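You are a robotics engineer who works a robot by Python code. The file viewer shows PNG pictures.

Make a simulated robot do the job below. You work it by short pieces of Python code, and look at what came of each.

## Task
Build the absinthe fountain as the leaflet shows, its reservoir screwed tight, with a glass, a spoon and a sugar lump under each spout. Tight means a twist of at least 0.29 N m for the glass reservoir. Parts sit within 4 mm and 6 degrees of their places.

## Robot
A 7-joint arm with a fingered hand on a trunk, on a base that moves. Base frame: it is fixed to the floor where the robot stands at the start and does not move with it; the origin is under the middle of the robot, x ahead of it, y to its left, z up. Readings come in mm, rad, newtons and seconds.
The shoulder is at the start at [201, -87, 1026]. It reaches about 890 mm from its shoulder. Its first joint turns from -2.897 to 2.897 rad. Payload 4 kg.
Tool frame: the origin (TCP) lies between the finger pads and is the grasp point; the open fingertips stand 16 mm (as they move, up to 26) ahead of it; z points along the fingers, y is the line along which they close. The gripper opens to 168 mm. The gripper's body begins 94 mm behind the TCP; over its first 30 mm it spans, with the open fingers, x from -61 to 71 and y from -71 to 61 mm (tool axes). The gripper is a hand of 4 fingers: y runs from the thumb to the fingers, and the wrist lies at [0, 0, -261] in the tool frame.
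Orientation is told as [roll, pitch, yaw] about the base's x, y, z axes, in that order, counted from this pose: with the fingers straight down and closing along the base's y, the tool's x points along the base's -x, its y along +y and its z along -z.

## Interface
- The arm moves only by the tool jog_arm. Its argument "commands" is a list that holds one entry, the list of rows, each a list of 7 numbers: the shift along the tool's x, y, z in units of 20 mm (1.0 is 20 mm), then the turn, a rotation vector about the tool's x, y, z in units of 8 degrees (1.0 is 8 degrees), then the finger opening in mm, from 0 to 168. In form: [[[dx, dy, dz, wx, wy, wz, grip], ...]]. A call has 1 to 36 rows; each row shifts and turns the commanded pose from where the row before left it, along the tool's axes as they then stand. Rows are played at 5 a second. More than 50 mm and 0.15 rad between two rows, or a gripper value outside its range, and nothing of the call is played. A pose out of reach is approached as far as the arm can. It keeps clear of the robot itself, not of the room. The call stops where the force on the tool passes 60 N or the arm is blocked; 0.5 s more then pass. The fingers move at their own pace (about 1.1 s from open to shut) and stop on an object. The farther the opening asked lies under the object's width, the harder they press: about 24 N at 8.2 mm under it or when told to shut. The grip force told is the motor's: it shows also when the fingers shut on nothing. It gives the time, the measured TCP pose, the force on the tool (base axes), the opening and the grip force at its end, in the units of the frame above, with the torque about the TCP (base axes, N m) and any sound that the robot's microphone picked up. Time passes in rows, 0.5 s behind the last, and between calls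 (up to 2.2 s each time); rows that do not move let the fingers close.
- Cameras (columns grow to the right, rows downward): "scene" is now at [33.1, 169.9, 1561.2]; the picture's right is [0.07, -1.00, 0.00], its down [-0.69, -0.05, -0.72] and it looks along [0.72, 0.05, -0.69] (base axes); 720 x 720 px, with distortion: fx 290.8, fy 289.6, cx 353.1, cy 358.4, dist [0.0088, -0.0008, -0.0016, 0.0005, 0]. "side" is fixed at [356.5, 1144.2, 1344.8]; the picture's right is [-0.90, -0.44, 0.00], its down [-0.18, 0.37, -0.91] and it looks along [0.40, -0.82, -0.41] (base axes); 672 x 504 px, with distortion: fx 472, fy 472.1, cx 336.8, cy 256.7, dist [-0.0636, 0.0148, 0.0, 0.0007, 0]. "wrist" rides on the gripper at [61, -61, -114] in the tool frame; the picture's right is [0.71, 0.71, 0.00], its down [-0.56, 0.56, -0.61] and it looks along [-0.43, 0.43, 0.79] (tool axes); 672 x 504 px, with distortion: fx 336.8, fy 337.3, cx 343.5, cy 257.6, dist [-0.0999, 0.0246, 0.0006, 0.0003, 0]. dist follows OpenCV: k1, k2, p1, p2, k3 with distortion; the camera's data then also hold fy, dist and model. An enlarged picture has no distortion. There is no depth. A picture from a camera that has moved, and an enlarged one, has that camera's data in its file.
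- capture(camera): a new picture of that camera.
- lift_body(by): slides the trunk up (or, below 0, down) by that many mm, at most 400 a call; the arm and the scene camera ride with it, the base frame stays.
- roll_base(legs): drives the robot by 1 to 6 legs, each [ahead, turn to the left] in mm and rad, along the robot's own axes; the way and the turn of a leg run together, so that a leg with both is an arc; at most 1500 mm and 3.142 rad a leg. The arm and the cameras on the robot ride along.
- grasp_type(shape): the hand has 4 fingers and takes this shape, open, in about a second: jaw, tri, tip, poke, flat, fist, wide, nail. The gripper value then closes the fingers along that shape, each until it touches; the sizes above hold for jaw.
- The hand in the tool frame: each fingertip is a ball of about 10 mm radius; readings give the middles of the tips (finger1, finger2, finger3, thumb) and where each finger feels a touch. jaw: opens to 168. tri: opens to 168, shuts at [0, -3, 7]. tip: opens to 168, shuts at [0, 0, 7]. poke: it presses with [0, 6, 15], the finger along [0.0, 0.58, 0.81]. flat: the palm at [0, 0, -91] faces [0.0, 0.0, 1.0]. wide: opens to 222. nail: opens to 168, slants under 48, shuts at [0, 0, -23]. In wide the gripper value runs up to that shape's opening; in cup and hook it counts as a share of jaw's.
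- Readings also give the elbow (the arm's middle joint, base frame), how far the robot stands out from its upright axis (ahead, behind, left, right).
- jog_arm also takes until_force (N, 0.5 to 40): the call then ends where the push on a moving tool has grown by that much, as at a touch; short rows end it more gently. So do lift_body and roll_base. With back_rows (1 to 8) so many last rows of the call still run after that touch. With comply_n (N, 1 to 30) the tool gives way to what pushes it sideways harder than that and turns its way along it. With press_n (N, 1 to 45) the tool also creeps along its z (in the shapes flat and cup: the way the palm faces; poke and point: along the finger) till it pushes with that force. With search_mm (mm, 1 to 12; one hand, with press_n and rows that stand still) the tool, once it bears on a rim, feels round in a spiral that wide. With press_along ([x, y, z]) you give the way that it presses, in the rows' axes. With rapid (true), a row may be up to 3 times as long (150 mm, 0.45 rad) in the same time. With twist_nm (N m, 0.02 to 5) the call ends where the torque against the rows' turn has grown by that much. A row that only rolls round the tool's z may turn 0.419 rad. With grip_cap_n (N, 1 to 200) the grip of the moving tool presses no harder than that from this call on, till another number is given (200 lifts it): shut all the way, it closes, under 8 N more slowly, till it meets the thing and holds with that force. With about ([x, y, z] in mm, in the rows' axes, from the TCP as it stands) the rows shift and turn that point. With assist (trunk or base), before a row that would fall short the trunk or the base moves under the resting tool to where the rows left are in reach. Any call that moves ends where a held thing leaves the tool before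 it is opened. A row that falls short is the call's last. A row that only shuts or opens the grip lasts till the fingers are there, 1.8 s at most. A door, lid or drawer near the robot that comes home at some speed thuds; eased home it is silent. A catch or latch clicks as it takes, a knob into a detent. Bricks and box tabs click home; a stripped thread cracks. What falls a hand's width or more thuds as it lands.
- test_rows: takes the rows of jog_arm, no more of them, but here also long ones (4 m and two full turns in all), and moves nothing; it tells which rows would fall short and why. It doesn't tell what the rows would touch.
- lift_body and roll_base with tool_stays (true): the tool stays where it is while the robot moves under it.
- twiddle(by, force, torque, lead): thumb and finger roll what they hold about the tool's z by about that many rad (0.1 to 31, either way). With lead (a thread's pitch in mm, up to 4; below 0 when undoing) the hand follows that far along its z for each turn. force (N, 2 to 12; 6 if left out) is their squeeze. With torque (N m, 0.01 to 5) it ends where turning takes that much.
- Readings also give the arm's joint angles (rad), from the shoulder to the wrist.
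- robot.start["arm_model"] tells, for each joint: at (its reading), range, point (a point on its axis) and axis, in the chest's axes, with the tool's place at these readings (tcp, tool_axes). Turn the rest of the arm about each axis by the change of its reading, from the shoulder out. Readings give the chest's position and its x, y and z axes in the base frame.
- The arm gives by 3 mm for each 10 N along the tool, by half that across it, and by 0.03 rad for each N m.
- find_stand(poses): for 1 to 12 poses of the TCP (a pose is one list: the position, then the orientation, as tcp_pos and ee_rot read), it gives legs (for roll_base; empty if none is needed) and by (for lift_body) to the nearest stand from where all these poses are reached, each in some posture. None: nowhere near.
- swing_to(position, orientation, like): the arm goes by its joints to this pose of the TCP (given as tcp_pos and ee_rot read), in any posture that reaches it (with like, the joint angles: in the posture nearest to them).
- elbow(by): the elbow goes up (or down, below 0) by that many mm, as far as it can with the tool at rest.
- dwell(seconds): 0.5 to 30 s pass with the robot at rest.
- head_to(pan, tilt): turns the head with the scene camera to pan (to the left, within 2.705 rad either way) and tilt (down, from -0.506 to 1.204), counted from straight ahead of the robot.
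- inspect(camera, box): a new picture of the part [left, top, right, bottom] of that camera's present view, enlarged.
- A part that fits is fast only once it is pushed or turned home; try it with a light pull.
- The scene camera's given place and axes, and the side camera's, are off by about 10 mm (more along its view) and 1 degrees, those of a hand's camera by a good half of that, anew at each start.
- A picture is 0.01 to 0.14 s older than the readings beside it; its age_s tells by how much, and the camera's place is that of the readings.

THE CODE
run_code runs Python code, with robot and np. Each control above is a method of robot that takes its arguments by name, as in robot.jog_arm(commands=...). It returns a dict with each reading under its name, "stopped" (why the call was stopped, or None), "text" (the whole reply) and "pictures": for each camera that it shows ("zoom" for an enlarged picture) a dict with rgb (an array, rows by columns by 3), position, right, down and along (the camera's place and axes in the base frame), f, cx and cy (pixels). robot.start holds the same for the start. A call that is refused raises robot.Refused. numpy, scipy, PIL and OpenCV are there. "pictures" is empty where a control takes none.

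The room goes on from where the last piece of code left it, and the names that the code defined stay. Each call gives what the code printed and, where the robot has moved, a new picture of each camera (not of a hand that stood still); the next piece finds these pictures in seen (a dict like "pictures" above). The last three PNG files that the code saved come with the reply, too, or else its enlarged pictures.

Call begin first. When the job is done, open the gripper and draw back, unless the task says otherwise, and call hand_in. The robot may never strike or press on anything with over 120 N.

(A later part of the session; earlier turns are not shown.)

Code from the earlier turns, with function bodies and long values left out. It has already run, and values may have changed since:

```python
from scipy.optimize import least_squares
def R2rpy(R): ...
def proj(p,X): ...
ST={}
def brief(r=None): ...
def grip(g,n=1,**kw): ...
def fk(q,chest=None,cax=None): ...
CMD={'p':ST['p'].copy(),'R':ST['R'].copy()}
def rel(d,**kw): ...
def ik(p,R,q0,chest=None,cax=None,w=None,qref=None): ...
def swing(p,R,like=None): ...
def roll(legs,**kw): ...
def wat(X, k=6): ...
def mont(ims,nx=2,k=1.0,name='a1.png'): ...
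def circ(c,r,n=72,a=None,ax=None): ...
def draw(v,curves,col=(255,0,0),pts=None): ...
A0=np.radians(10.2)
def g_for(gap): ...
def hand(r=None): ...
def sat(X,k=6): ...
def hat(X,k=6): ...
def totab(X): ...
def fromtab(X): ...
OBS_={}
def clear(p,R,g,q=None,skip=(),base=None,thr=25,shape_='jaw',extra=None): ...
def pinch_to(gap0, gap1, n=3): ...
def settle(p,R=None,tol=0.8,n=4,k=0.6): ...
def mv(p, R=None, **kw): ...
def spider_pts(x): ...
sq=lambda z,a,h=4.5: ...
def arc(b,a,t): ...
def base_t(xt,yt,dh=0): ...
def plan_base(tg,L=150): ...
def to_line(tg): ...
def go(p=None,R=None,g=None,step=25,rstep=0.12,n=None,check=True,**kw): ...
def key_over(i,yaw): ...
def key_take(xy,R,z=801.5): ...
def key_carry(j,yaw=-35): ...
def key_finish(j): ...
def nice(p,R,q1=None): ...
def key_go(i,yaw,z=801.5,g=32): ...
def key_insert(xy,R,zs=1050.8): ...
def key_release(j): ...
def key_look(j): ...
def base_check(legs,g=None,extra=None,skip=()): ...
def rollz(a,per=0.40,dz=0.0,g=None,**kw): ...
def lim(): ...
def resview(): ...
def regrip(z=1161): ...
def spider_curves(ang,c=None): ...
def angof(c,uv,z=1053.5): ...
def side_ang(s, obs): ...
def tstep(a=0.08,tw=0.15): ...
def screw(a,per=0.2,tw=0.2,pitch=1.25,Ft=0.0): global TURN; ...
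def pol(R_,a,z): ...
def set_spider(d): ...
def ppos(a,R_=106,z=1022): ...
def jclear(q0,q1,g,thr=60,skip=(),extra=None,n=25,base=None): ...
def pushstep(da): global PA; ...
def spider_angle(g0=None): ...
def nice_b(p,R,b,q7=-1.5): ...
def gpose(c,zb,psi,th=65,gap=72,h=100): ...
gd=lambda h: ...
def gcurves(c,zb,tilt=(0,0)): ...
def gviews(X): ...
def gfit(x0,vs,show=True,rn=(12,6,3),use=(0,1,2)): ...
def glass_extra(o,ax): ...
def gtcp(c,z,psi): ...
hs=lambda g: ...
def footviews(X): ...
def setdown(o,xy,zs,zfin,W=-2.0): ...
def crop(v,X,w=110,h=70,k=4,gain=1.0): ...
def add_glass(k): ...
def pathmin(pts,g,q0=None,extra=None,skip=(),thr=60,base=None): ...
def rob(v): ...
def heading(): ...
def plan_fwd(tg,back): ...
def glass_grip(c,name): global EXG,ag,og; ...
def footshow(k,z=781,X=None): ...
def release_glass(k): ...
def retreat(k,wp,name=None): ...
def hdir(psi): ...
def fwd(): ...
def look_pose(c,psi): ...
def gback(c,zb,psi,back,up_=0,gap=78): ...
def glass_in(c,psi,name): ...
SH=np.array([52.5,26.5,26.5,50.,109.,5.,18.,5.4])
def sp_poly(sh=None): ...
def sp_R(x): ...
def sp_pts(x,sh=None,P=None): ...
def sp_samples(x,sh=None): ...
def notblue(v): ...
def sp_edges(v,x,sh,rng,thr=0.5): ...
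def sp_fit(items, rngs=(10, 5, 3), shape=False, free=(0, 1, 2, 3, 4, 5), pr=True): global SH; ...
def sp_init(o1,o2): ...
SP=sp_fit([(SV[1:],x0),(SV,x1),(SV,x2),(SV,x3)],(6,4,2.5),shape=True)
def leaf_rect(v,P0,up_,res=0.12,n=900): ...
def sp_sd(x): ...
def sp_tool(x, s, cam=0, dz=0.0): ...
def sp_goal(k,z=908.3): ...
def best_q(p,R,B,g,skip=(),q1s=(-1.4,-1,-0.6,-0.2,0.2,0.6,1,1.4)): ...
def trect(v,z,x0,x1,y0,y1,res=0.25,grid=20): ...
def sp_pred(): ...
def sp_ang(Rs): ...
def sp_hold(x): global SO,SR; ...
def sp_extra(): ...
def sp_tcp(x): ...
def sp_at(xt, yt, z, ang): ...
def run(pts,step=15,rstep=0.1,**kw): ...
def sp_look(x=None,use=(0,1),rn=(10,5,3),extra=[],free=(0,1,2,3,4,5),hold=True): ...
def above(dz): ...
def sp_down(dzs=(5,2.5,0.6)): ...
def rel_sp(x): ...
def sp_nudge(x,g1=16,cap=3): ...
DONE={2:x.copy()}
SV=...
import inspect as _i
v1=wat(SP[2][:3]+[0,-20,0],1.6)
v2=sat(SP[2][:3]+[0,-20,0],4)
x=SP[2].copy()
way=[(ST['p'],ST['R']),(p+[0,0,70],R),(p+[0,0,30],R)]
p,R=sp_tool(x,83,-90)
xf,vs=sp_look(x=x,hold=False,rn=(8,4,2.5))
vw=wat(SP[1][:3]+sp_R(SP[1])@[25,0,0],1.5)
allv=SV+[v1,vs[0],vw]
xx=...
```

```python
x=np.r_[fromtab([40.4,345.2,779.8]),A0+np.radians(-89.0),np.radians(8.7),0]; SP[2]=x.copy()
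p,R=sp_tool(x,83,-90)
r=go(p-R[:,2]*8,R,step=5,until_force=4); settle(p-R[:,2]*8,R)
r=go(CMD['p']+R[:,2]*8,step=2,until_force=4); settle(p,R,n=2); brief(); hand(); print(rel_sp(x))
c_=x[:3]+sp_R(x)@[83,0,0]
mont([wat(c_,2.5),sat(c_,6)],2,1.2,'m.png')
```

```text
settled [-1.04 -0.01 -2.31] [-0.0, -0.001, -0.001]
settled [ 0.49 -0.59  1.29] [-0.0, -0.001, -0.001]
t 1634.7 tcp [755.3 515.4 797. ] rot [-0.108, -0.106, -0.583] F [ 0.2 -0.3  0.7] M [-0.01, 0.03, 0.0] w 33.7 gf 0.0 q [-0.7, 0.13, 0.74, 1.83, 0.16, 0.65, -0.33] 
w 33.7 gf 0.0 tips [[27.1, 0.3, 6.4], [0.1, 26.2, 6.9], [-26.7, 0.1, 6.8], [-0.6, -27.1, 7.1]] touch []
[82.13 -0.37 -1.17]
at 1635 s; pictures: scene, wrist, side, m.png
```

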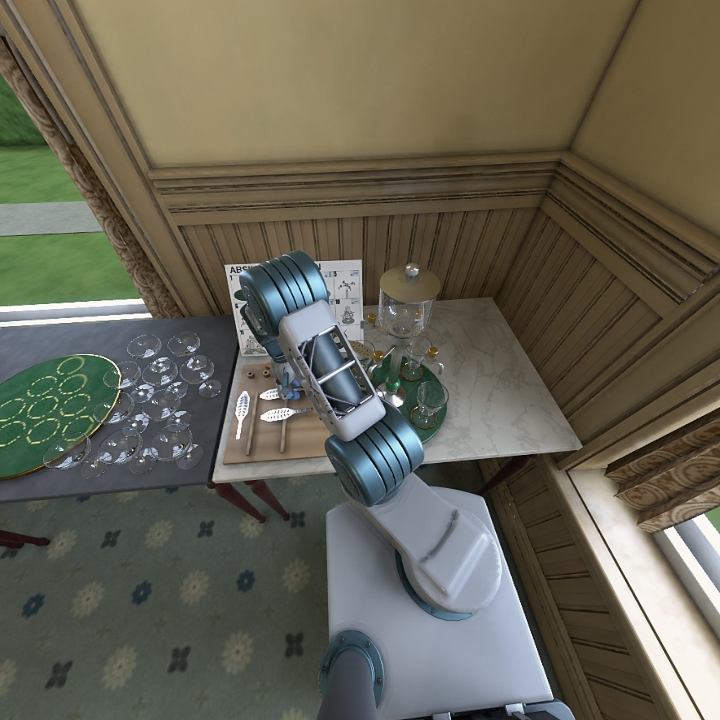

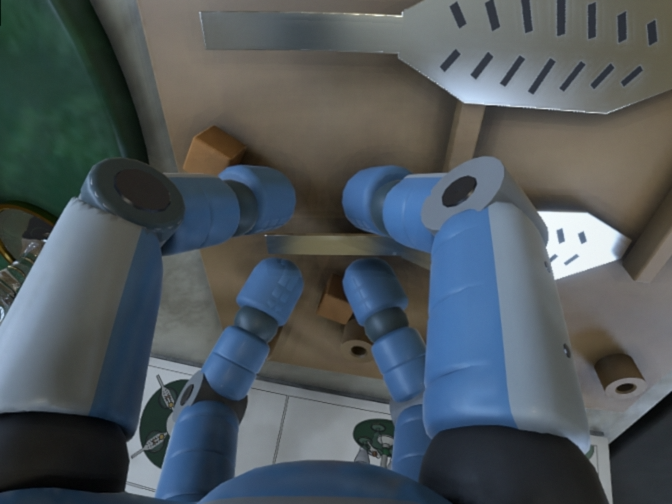

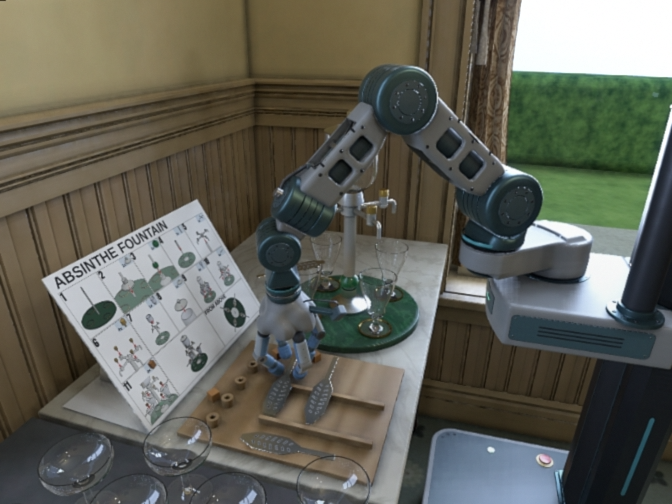

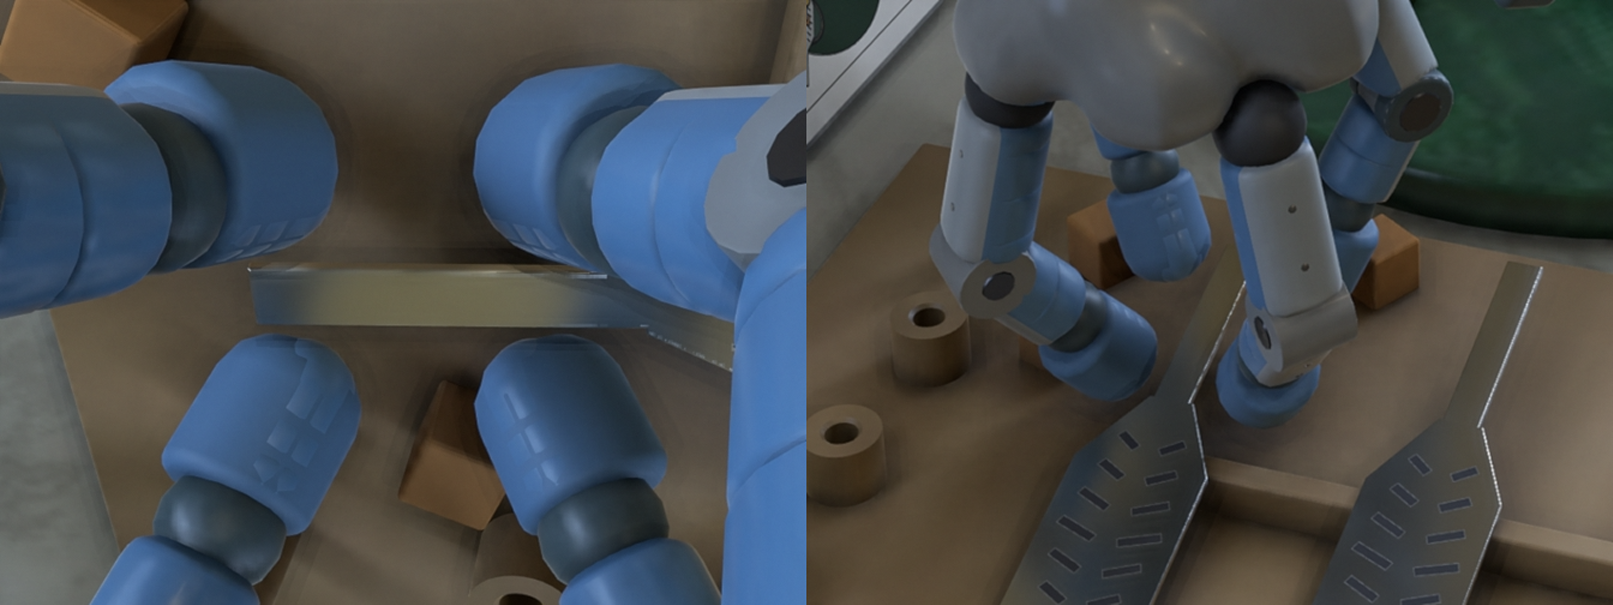

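```python
grip(19,2,grip_cap_n=12); hand(); grip(10,3,grip_cap_n=12); hand(); brief()
sp_hold(x)
rel([0,0,10],step=2.5,check=False); rel([0,0,25],step=6,check=False); hand(); brief()
xf,vs=sp_look(rn=(10,5,3))
```

```text
w 20.9 gf 6.9 tips [[16.9, 0.1, 4.4], [0.1, 17.3, 4.8], [-16.4, 0.4, 5.0], [-0.2, -17.3, 5.8]] touch ['touch: [[11.8, 4.9, 4.8], [4.5, 12.1, 4.6], [-12.2, -4.4, 6.1], [-4.3, -12.5, 4.7]]']
w 21.5 gf 12.1 tips [[16.9, 0.1, 4.4], [0.1, 17.3, 4.8], [-16.4, 0.4, 5.0], [0.3, -15.7, 4.8]] touch ['touch: [[12.3, 5.6, 4.6], [5.6, 11.9, 5.6], [-12.8, -5.3, 5.0], [-5.0, -11.1, 5.2]]']
t 1636.8 tcp [755.4 515.3 797.1] rot [-0.108, -0.106, -0.583] F [-0.1  0.4 -0.6] M [-0.01, 0.03, 0.03] w 21.5 gf 12.1 q [-0.7, 0.13, 0.74, 1.83, 0.16, 0.65, -0.33] 
tips middle on spoon: s 82.3 t -0.3 n -1.1
w 21.5 gf 11.9 tips [[16.9, 0.1, 4.4], [0.2, 15.6, 4.6], [-16.4, 0.4, 5.0], [0.1, -16.7, 5.2]] touch ['touch: [[11.9, 4.6, 4.3], [5.9, 11.7, 5.4], [-11.8, -5.4, 5.0], [-4.5, -13.0, 4.5]]']
t 1639.4 tcp [755.7 516.5 831.6] rot [-0.109, -0.107, -0.583] F [ 0.1  0.5 -1.5] M [-0.03, 0.03, 0.02] w 21.5 gf 11.9 q [-0.74, 0.19, 0.64, 1.84, 0.18, 0.74, -0.37] 
spoon tab [ 38.89 344.59 815.65] yaw_t -88.4 pitch 10.3 roll -1.6
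med px 0.67 71
moved [-1.69 -2.04  1.46] [ 0.65  1.54 -1.59]
tips middle on spoon: s 80.3 t 1.0 n -4.4
at 1639 s; pictures: scene, wrist, side, m.png
```

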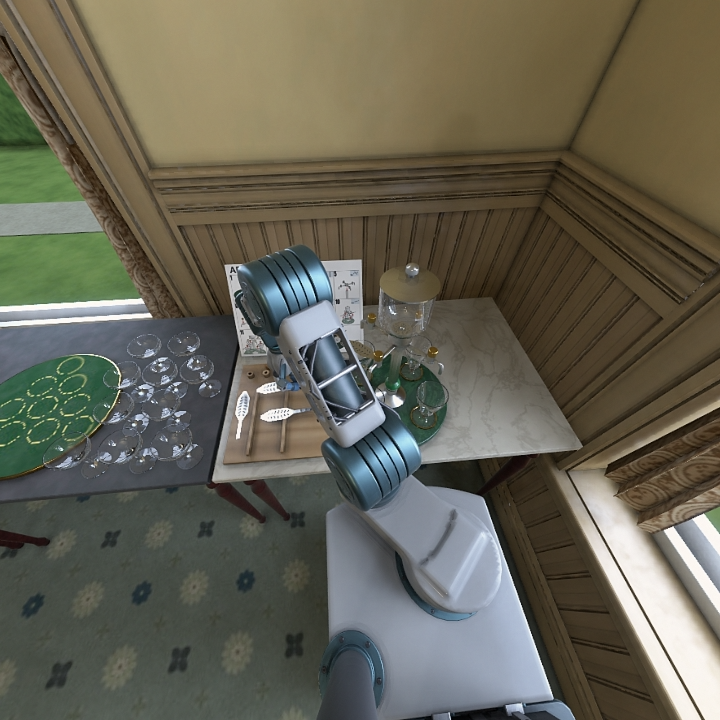

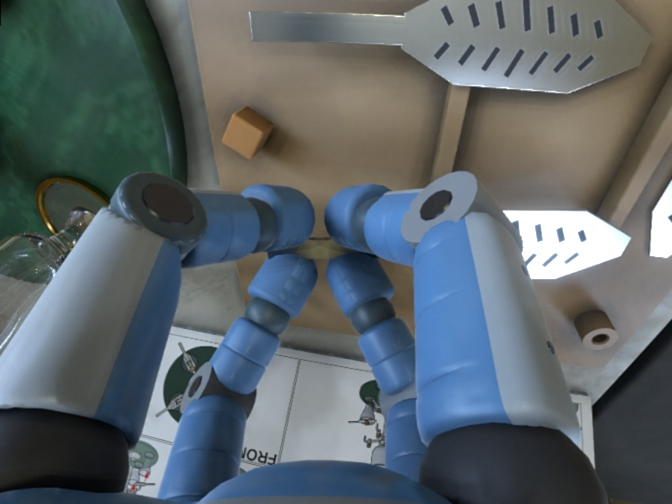

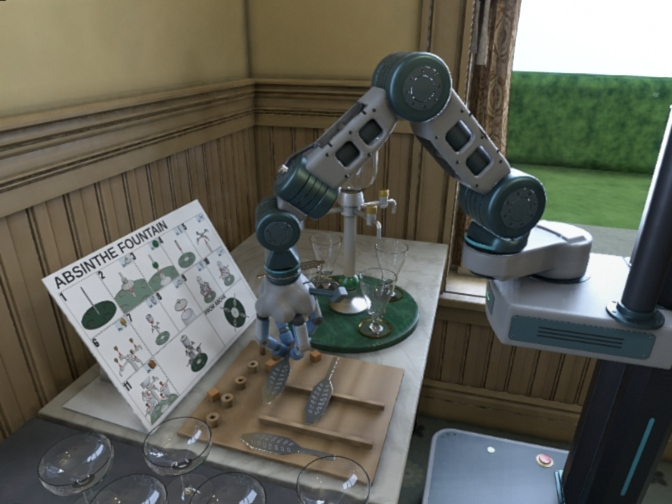

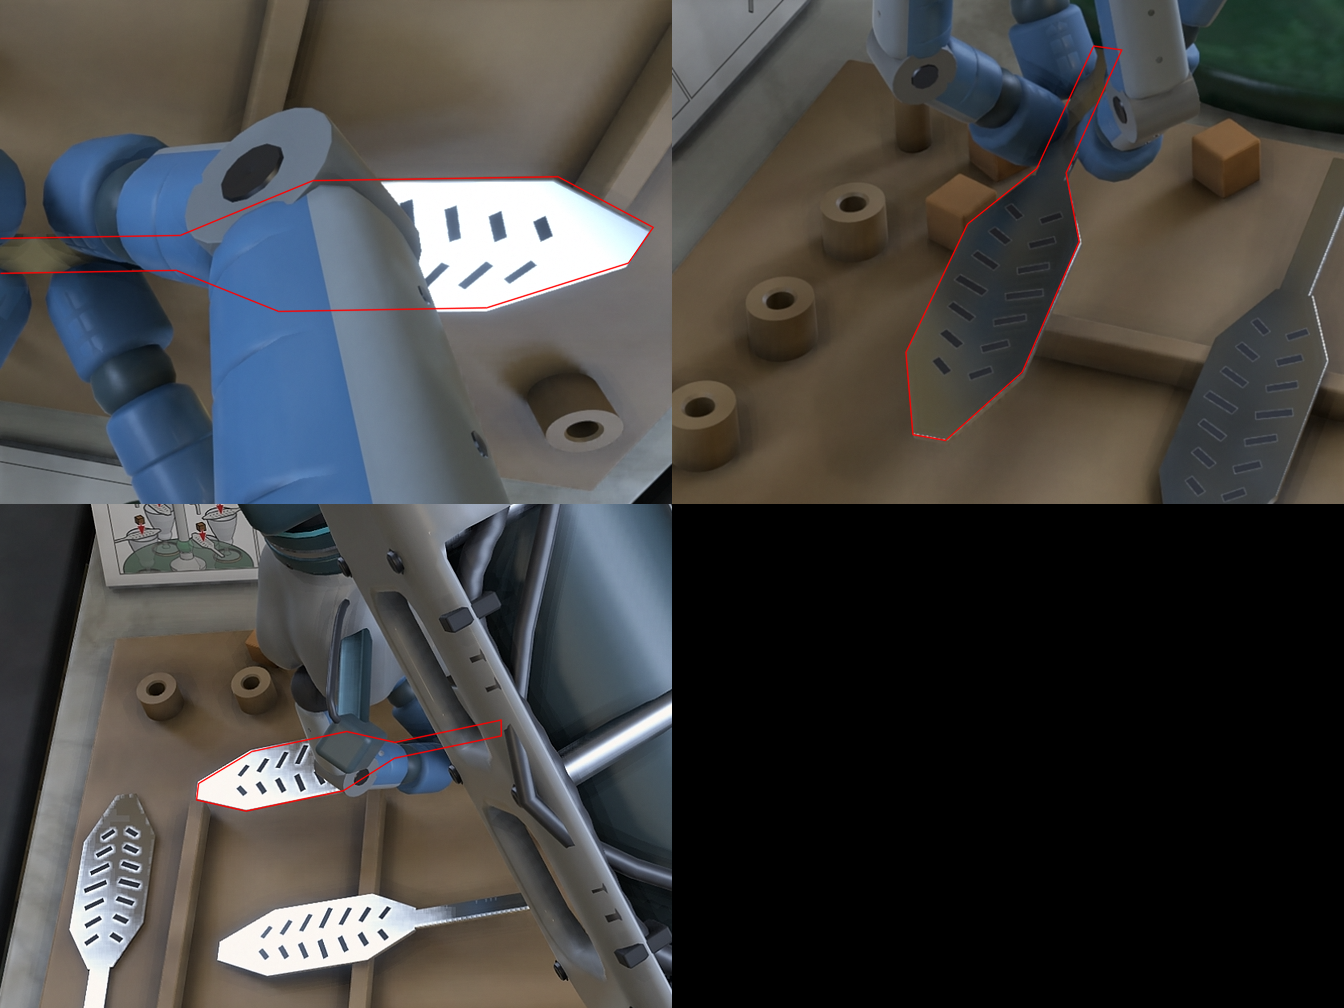

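```python
def sp_inhand(x=None,rngs=(8,4,2.5),zt=4.2,wside=0.0,show=True):
    # fit with the handle tied to the fingers' contacts
    x=sp_pred() if x is None else np.array(x,float)
    c_=x[:3]+sp_R(x)@[10,0,0]; vs=[wat(c_,1.6)]+([sat(c_,6)] if wside else [])
    piv=ST['p']+ST['R']@[0,0,zt]
    for rng in rngs:
        E=[(v,sp_edges(v,x,SH,rng)) for v in vs]
        def f(y):
            A,_=sp_samples(y,SH); out=[]
            for j,(v,e) in enumerate(E):
                r_=((proj(v,A[e[:,0].astype(int)])-e[:,1:3])*e[:,3:5]).sum(1); out.append(np.sign(r_)*0.8*np.sqrt(np.log1p((r_/0.8)**2))*(1 if j==0 else wside))
            T=sp_R(y).T@(piv-y[:3]); out.append([T[1]*3,T[2]*3,(y[5]-x_r)*20])
            return np.concatenate(out)
        x_r=sp_pred()[5]
        s=least_squares(f,x,x_scale=[1,1,1,.02,.02,.05]); x=s.x
    print('spoon tab',totab(x[:3]),'yaw_t %.1f pitch %.1f roll %.1f'%(np.degrees(x[3]-A0),np.degrees(x[4]),np.degrees(x[5])),'med',np.median(np.abs(s.fun)).round(2),len(s.fun))
    sp_hold(x)
    if show: mont([draw(v,[sp_pts(x)]) for v in vs],len(vs),1.3,'m.png')
    return x
xa=sp_inhand(xf); xb=sp_inhand(xf,wside=0.5)
GOAL=sp_goal(1,908.3)
pg,Rg=sp_tcp(above(15)); print(totab(pg),R2rpy(Rg))
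for xt in (-480,-520,-560):
    print(xt,best_q(pg,Rg,base_t(xt,-4.6),21))
```

```text
spoon tab [ 40.87 346.01 813.48] yaw_t -88.8 pitch 10.0 roll 0.2 med 0.2 30
tips middle on spoon: s 82.1 t -0.5 n -2.1
spoon tab [ 39.67 343.57 815.57] yaw_t -88.0 pitch 8.9 roll -1.2 med 0.57 75
tips middle on spoon: s 79.4 t -0.3 n -2.2
[ 137.17 -137.73  927.12] [ 0.01 -0.01  0.16]
-480 [(-40.0, array([-1.01,  1.58,  1.18,  0.46, -0.25,  1.5 , -1.87]), [(-39.5, 'res', 'fore'), (19.3, 'G1', 't0'), (23.0, 'spider', 'palm')]), (-44.0, array([-1.  ,  1.56,  1.14,  0.54, -0.17,  1.46, -1.95]), [(-44.3, 'res', 'fore'), (19.3, 'G1', 't0'), (23.0, 'spider', 'palm')]), (4.0, array([-0.6 ,  1.11,  0.73,  1.27, -0.04,  1.14, -2.03]), [(3.9, 'res', 'fore'), (19.3, 'G1', 't0'), (23.0, 'spider', 'palm')]), (28.0, array([-0.2 ,  0.62,  0.54,  1.59, -0.03,  1.  , -1.94]), [(19.3, 'G1', 't0'), (23.0, 'spider', 'palm'), (27.9, 'res', 'fore')]), (39.0, array([ 0.2 ,  0.06,  0.46,  1.71, -0.03,  0.96, -1.8 ]), [(19.3, 'G1', 't0'), (23.0, 'spider', 'palm'), (39.4, 'res', 'j5')]), (45.0, array([ 0.6 , -0.49,  0.51,  1.64, -0.03,  0.98, -1.64]), [(19.3, 'G1', 't0'), (23.0, 'spider', 'palm'), (42.9, 'kk0', 'palm')]), (46.0, array([ 1.  , -1.  ,  0.68,  1.36, -0.03,  1.09, -1.53]), [(19.3, 'G1', 't0'), (23.0, 'spider', 'palm'), (42.9, 'kk0', 'palm')]), (45.0, array([ 1.4 , -1.44,  1.  ,  0.8 , -0.06,  1.34, -1.46]), [(19.3, 'G1', 't0'), (23.0, 'spider', 'palm'), (42.9, 'kk0', 'palm')])]
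-520 [(-32.0, array([-0.8 ,  1.33,  1.18,  0.45, -0.25,  1.5 , -1.83]), [(-31.7, 'res', 'fore'), (19.3, 'G1', 't0'), (23.0, 'spider', 'palm')]), (-32.0, array([-0.8 ,  1.32,  1.18,  0.46, -0.25,  1.5 , -1.83]), [(-31.5, 'res', 'fore'), (19.3, 'G1', 't0'), (23.0, 'spider', 'palm')]), (-10.0, array([-0.6 ,  1.08,  0.9 ,  0.97, -0.06,  1.27, -1.97]), [(-10.3, 'res', 'fore'), (19.3, 'G1', 't0'), (23.0, 'spider', 'palm')]), (18.0, array([-0.2 ,  0.58,  0.68,  1.36, -0.04,  1.1 , -1.9 ]), [(18.0, 'res', 'fore'), (19.3, 'G1', 't0'), (23.0, 'spider', 'palm')]), (35.0, array([ 0.2 ,  0.04,  0.6 ,  1.49, -0.03,  1.04, -1.77]), [(19.3, 'G1', 't0'), (23.0, 'spider', 'palm'), (34.6, 'res', 'fore')]), (42.0, array([ 0.6 , -0.5 ,  0.66,  1.39, -0.03,  1.08, -1.63]), [(19.3, 'G1', 't0'), (23.0, 'spider', 'palm'), (41.5, 'res', 'j5')]), (43.0, array([ 1.  , -1.  ,  0.86,  1.04, -0.04,  1.23, -1.52]), [(19.3, 'G1', 't0'), (23.0, 'spider', 'palm'), (42.9, 'kk0', 'palm')]), (52.0, array([ 1.26, -1.27,  1.19,  0.43, -0.22,  1.51, -1.33]), [(19.3, 'G1', 't0'), (23.0, 'spider', 'palm'), (42.9, 'kk0', 'palm')])]
-560 [(-21.0, array([-0.57,  1.03,  1.18,  0.45, -0.24,  1.5 , -1.77]), [(-21.0, 'res', 'fore'), (19.3, 'G1', 't0'), (23.0, 'spider', 'palm')]), (-21.0, array([-0.56,  1.02,  1.18,  0.45, -0.25,  1.5 , -1.77]), [(-20.6, 'res', 'fore'), (19.3, 'G1', 't0'), (23.0, 'spider', 'palm')]), (-20.0, array([-0.56,  1.02,  1.18,  0.46, -0.25,  1.5 , -1.77]), [(-20.4, 'res', 'fore'), (19.3, 'G1', 't0'), (23.0, 'spider', 'palm')]), (6.0, array([-0.2 ,  0.55,  0.84,  1.07, -0.05,  1.22, -1.86]), [(6.0, 'res', 'fore'), (19.3, 'G1', 't0'), (23.0, 'spider', 'palm')]), (25.0, array([ 0.2 ,  0.02,  0.76,  1.23, -0.04,  1.15, -1.74]), [(19.3, 'G1', 't0'), (23.0, 'spider', 'palm'), (25.2, 'res', 'fore')]),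 (36.0, array([ 0.6 , -0.51,  0.83,  1.09, -0.04,  1.21, -1.61]), [(19.3, 'G1', 't0'), (23.0, 'spider', 'palm'), (35.6, 'res', 'fore')]), (48.0, array([ 0.99, -0.97,  1.19,  0.44, -0.21,  1.5 , -1.37]), [(19.3, 'G1', 't0'), (23.0, 'spider', 'palm'), (42.9, 'kk0', 'palm')]), (48.0, array([ 1.  , -0.97,  1.2 ,  0.43, -0.22,  1.51, -1.36]), [(19.3, 'G1', 't0'), (23.0, 'spider', 'palm'), (42.9, 'kk0', 'palm')])]
at 1639 s; pictures: m.png
```

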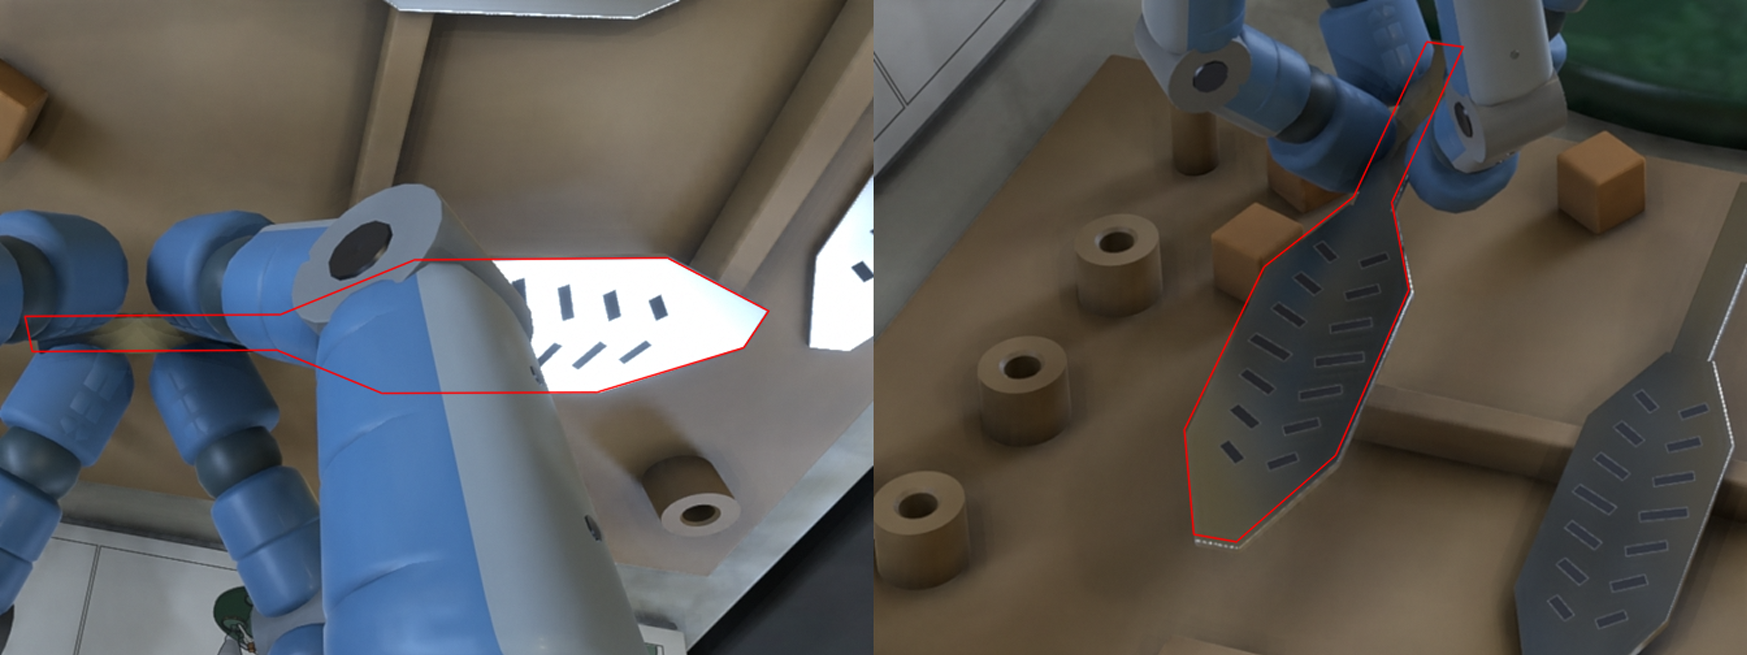

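```python
sp_hold(xa); OBS_.pop('sp2',None)
w1=sp_at(40,300,900,-89); w2=sp_at(0,330,935,-89)
print(pathmin([(ST['p'],ST['R']),w1,w2],21,extra=sp_extra(),thr=70))
run([w1,w2]); hand(); brief()
print(base_check([[-500,0]],g=21,extra=sp_extra()))
```

```text
tips middle on spoon: s 82.1 t -0.5 n -2.1
([(22.7, 'railL', 'held'), (31.3, 'lump1', 't1'), (32.5, 'tray', 'held'), (35.8, 'railR', 'held'), (39.1, 'lump0', 't2'), (39.2, 'lump3', 't3'), (41.6, 'sp3', 'held'), (42.2, 'table', 'held'), (49.6, 'sp1', 'held'), (50.5, 'hold0', 't1'), (52.8, 'hold2', 'held'), (53.5, 'hold1', 'held'), (57.3, 'peg', 'f2'), (69.9, 'hold3', 'held')], np.float64(0.0), array([-0.81,  0.22,  0.32,  1.89, -0.04,  0.93, -0.19]))
w 21.5 gf 11.8 tips [[16.9, 0.1, 4.4], [0.2, 15.6, 4.6], [-16.4, 0.4, 5.0], [0.1, -16.7, 5.2]] touch ['touch: [[11.7, 4.6, 4.9], [4.6, 12.0, 5.1], [-11.7, -5.2, 5.3], [-4.8, -12.7, 5.2]]']
t 1642.5 tcp [699.8 570.8 937.6] rot [0.009, 0.022, -0.594] F [ 0.9 -0.1  0.1] M [-0.04, 0.0, 0.01] w 21.5 gf 11.8 q [-0.8, 0.21, 0.32, 1.9, -0.04, 0.92, -0.18] 
base ymin -272 xmin -1243 leg 151 [(75.4, 'coupes', 'held')] end [-982.64   -3.59] -0.002
True
at 1642 s; pictures: scene, wrist, side
```

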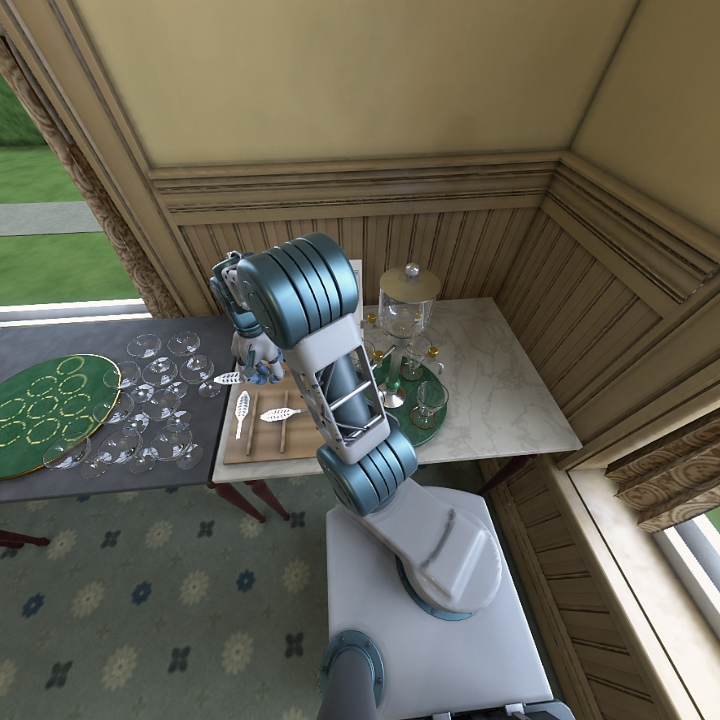

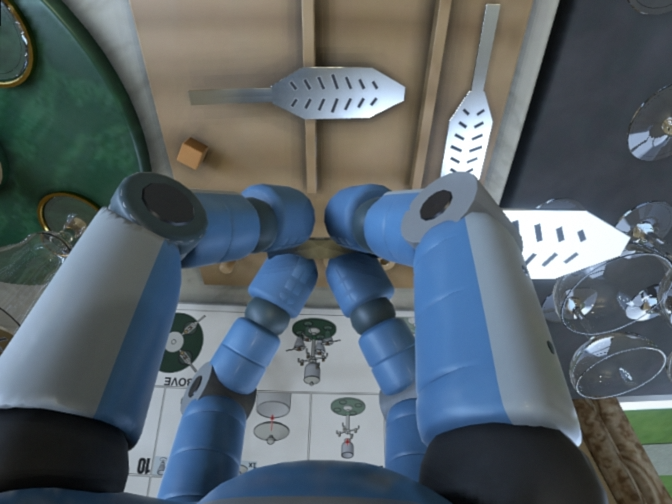

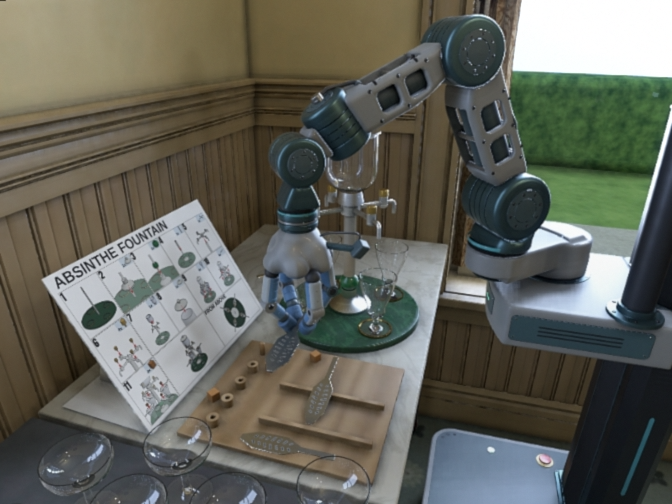

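```python
V1=[wat(SP[1][:3]+[0,-20,0],2.4)]; V3=[wat(SP[3][:3]+[-30,0,0],2.2)]
roll([[-500,0]]); hand()
b=np.array(ST['robot x, y, heading']); bt=totab([b[0],b[1],0]); print(bt)
# target in base-relative terms: at the stand x_t=-482 the tcp is at (150,-260)
dx=bt[0]+482
wA=sp_at(150+dx,-260,935,-70)
q,e=ik(*wA,np.array([0.8,-0.5,0.6,1.4,0,1,-1.5]),w=[30,1,0,0,1,0,0]); print(q,e)
print(pathmin([(ST['p'],ST['R']),sp_at(80+dx,30,935,-80),wA],21,extra=sp_extra(),thr=120))
jclear(ST['joint angles'],q,21,thr=120,extra=sp_extra())
for s in np.linspace(0,1,6):
    p_,R_,_,_=fk(np.array(ST['joint angles'])*(1-s)+q*s); print(totab(p_),R_[:,2])
```

```text
base [-206.0, 79.2, 0.159]
w 21.5 gf 12.2 tips [[16.9, 0.1, 4.4], [0.2, 15.6, 4.6], [-16.4, 0.4, 5.0], [0.1, -16.7, 5.2]] touch ['touch: [[11.9, 4.9, 5.0], [5.1, 12.1, 5.3], [-12.0, -5.3, 4.7], [-5.4, -12.2, 4.6]]']
[-981.91    5.67    0.  ]
[ 0.8  -0.5   0.75  1.2  -0.04  1.21 -1.41] 3.5803323697033874e-05
([], np.float64(0.0), array([ 0.22,  0.27,  0.7 ,  1.28, -0.03,  1.18, -1.62]))
jclear []
[-497.28  325.65  936.85] [-0.01  0.02 -1.  ]
[-411.11  235.38  939.71] [-0.01  0.02 -1.  ]
[-349.54  123.8   941.29] [-0.01  0.02 -1.  ]
[-317.5    -1.66  941.63] [-0.01  0.02 -1.  ]
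[-317.57 -132.51  940.8 ] [-0.01  0.02 -1.  ]
[-349.91 -260.    938.87] [-0.02  0.02 -1.  ]
at 1645 s; pictures: scene, wrist, side, 2024_zoom.png, 2025_zoom.png
```

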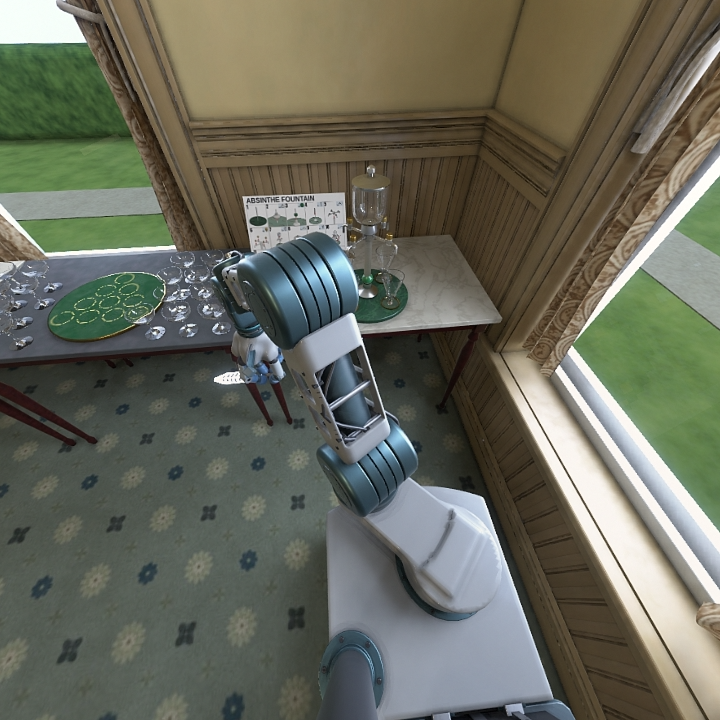

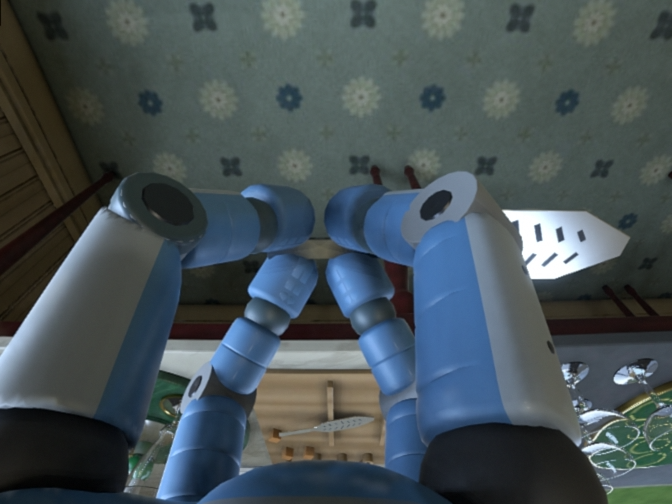

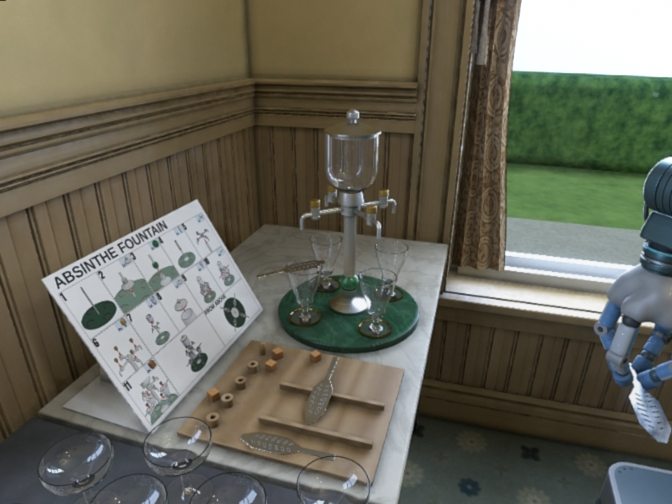

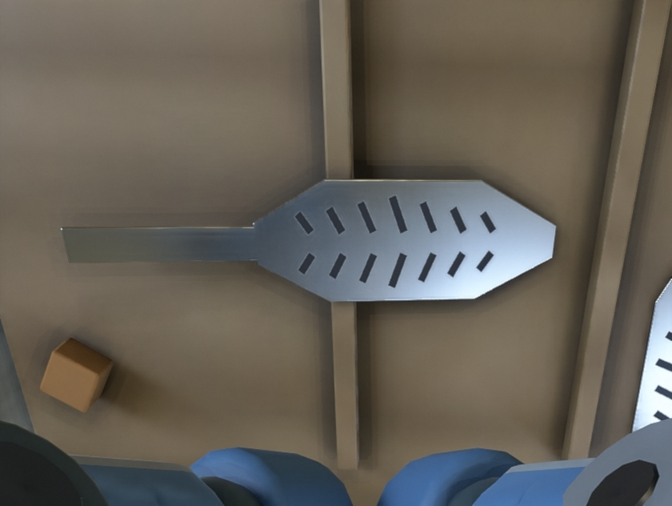

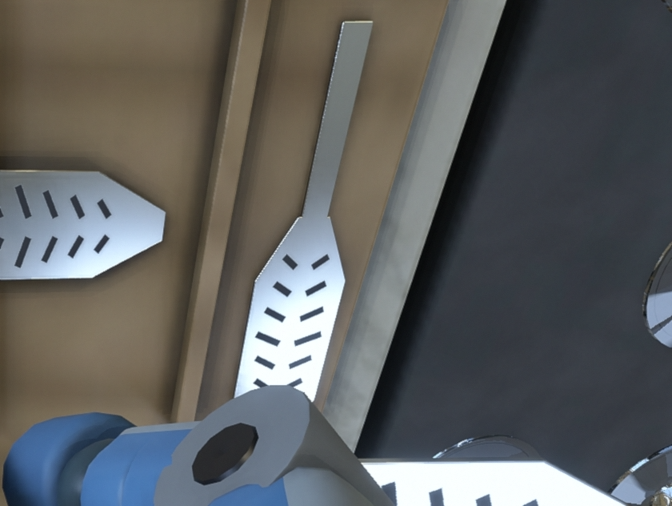

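```python
run([sp_at(80+dx,30,935,-80),wA],step=22); brief()
q,e=ik(*wA,np.array([0.8,-0.5,0.6,1.4,0,1,-1.5]),w=[30,1,0,0,1,0,0])
if abs(ST['joint angles'][0]-0.8)>0.15: swing(*wA,like=q)
brief(); hand()
tg=base_t(-480,-4); legs=to_line(tg); print(legs,base_check(legs,g=21,extra=sp_extra()))
```

```text
t 1651.9 tcp [463.2 -69.5 940.6] rot [0.013, 0.023, -0.265] F [-0.5  0.   0.1] M [-0.01, -0.03, 0.01] w 21.2 gf 11.6 q [0.23, 0.26, 0.7, 1.27, -0.04, 1.19, -1.61] 
t 1653.7 tcp [464.  -70.6 938.7] rot [0.013, 0.021, -0.267] F [-0.8  0.4 -0.5] M [0.04, -0.01, 0.0] w 21.3 gf 12.1 q [0.78, -0.47, 0.75, 1.2, -0.04, 1.21, -1.41] 
w 21.3 gf 12.1 tips [[16.0, 0.2, 5.6], [0.2, 15.6, 4.6], [-16.8, 0.0, 5.0], [0.1, -16.7, 5.2]] touch ['touch: [[11.9, 4.5, 5.9], [5.2, 11.4, 4.9], [-12.1, -4.6, 6.1], [-5.1, -12.7, 5.4]]']
base ymin -275 xmin -1247 leg 151 [(29.5, 'G1', 'held'), (34.4, 'G0', 'held'), (76.7, 'spider', 'held')] end [-480.   -4.] 0.0
[[np.float64(250.85551257392666), np.float64(-0.01020335994167812)], [np.float64(250.85551257392666), np.float64(0.029226943645099725)]] True
at 1654 s; pictures: scene, wrist, side
```

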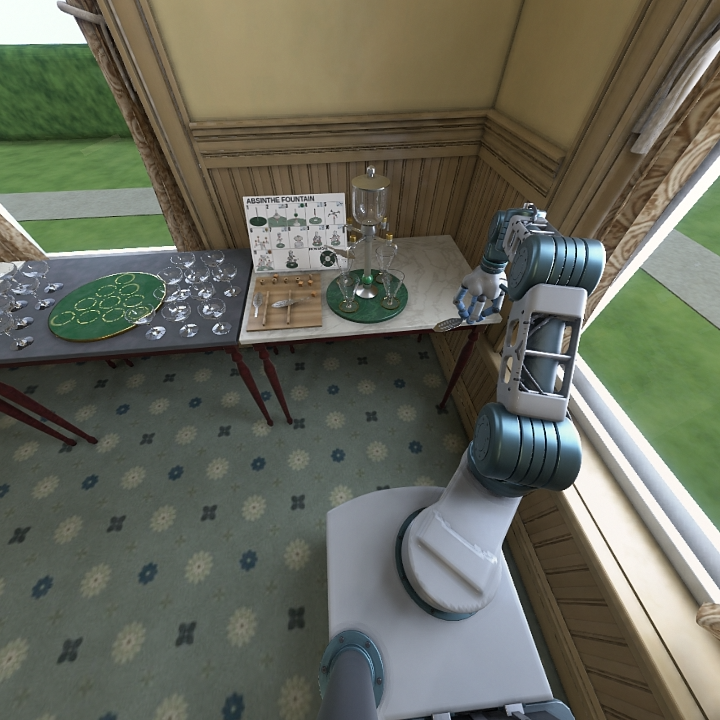

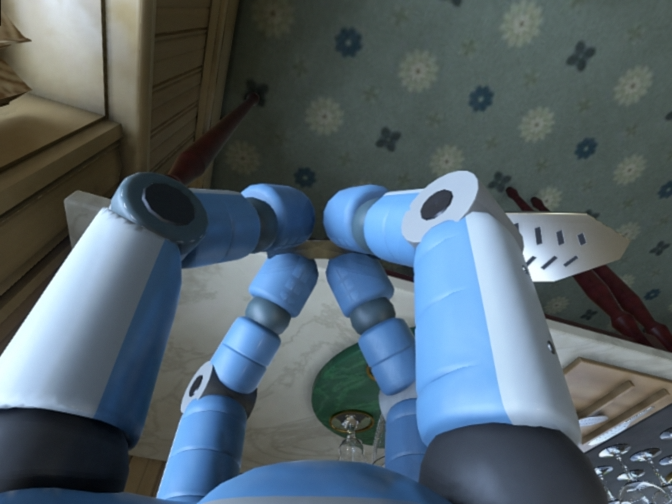

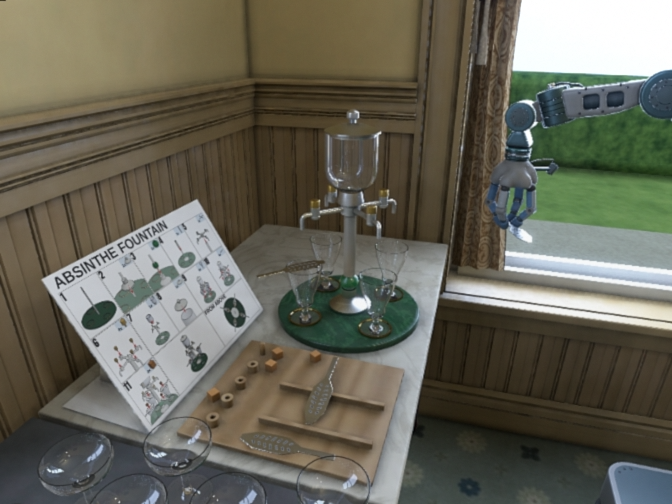

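```python
roll(legs); hand(); brief()
b=np.array(ST['robot x, y, heading']); print(totab([b[0],b[1],0]), b[2]-A0)
xa=sp_inhand()
w1=sp_at(175,-175,932,-45); w2=sp_tcp(above(18))
print(pathmin([(ST['p'],ST['R']),w1,w2],21,extra=sp_extra(),thr=70))
```

```text
base [285.2, 156.1, 0.183]
w 21.2 gf 11.9 tips [[17.3, -0.1, 5.0], [0.2, 15.6, 4.6], [-16.8, 0.0, 5.0], [0.1, -16.7, 5.2]] touch ['touch: [[12.3, 5.2, 5.2], [5.3, 11.8, 4.9], [-12.8, -5.4, 5.0], [-4.5, -12.5, 4.7]]']
t 1657.5 tcp [955.3  25.  938.8] rot [0.014, 0.02, -0.241] F [-0.8 -0.5 -0.8] M [-0.04, -0.01, 0.01] w 21.2 gf 11.9 q [0.77, -0.47, 0.74, 1.2, -0.04, 1.21, -1.41] 
[-484.86   -5.63    0.  ] 0.004976416296578384
spoon tab [ 122.51 -177.44  935.37] yaw_t -68.9 pitch -0.4 roll -0.2 med 0.21 30
tips middle on spoon: s 81.1 t -0.3 n -2.0
([(18.0, 'G1', 'held'), (27.4, 'spider', 'palm'), (46.2, 'kk0', 'palm'), (48.6, 'res', 'j5'), (48.9, 'rod', 'held')], np.float64(0.0), array([ 0.78, -0.72,  0.62,  1.45, -0.02,  1.09, -1.6 ]))
at 1658 s; pictures: scene, wrist, side, m.png
```

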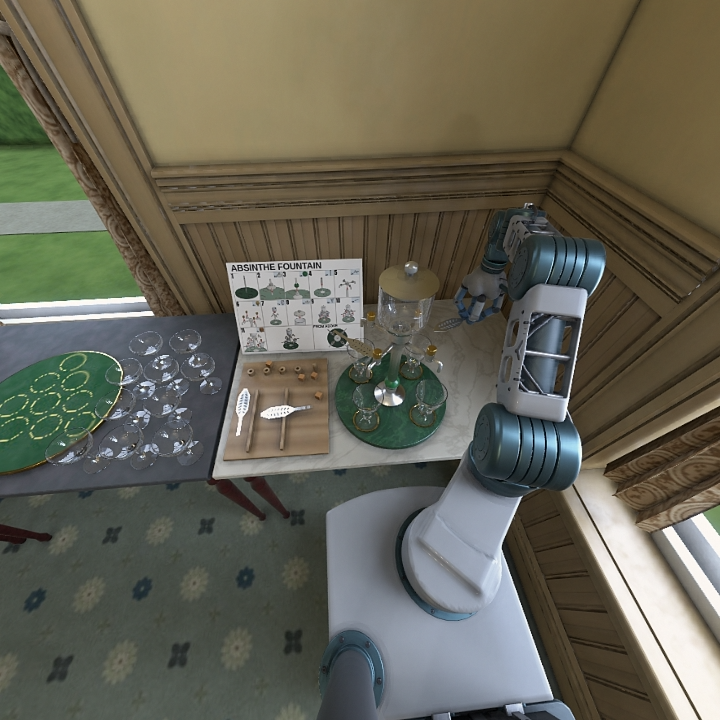

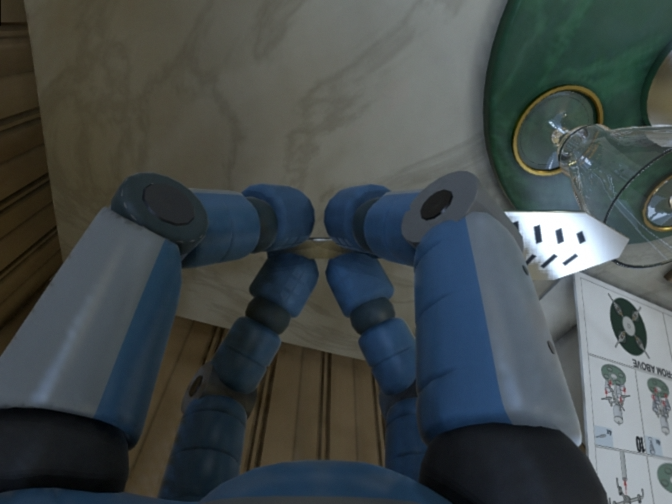

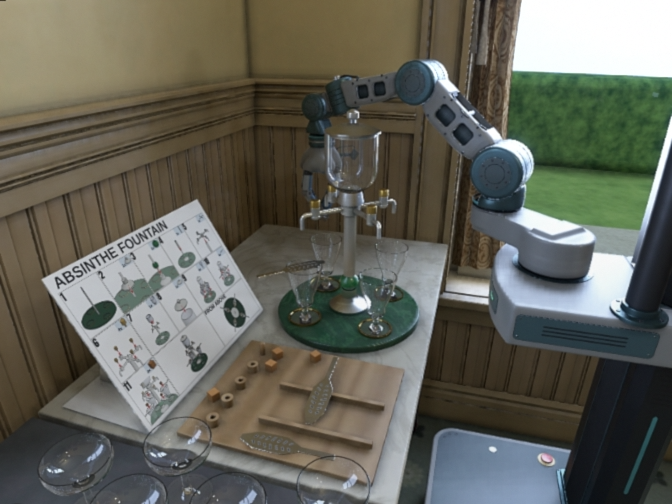

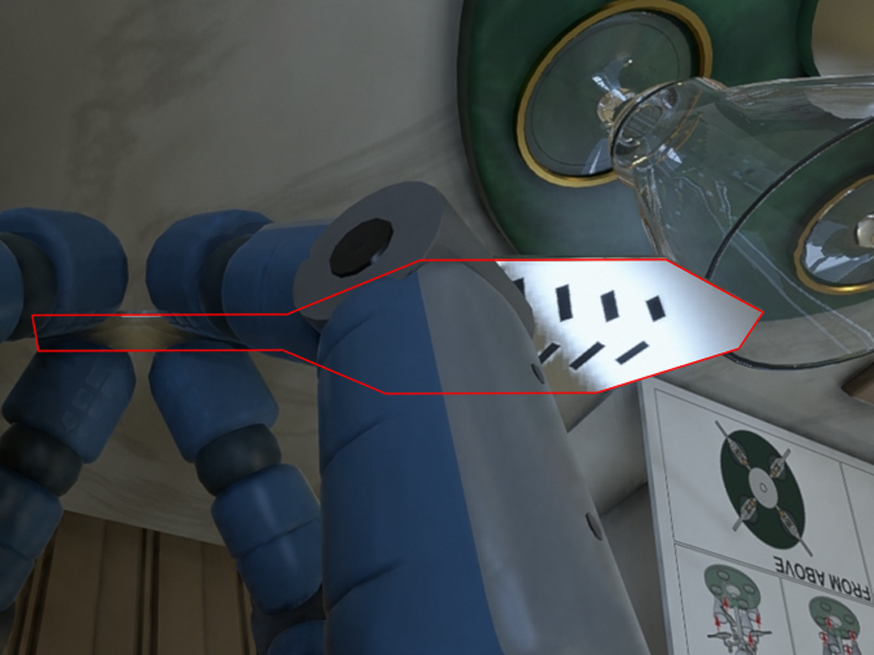

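```python
run([w1],step=15); run([w2],step=8,until_force=5); settle(*w2); brief()
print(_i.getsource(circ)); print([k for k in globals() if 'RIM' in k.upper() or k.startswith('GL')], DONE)
x=sp_pred(); print('err',x[:3]-GOAL[:3],np.degrees(x[3:]-GOAL[3:]))
vs=[wat(GOAL[:3],1.8),sat(GOAL[:3],6),hat(GOAL[:3],6)]
rim=circ(np.r_[GOAL[:2],906.3],41)
mont([draw(vs[0],[sp_pts(x),rim]),draw(vs[1],[sp_pts(x),rim]),draw(vs[2],[sp_pts(x),rim])[100:604,24:]],2,1.2,'m.png')
```

```text
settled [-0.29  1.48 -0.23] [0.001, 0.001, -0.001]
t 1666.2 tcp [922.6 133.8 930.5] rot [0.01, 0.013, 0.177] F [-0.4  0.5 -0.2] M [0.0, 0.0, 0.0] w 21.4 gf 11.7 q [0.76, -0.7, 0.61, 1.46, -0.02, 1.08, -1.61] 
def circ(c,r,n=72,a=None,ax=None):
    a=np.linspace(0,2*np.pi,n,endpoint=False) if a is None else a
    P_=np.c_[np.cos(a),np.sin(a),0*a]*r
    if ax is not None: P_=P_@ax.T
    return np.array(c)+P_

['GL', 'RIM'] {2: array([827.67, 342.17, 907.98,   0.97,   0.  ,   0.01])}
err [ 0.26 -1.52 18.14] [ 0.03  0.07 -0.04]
at 1666 s; pictures: scene, wrist, side, m.png
```

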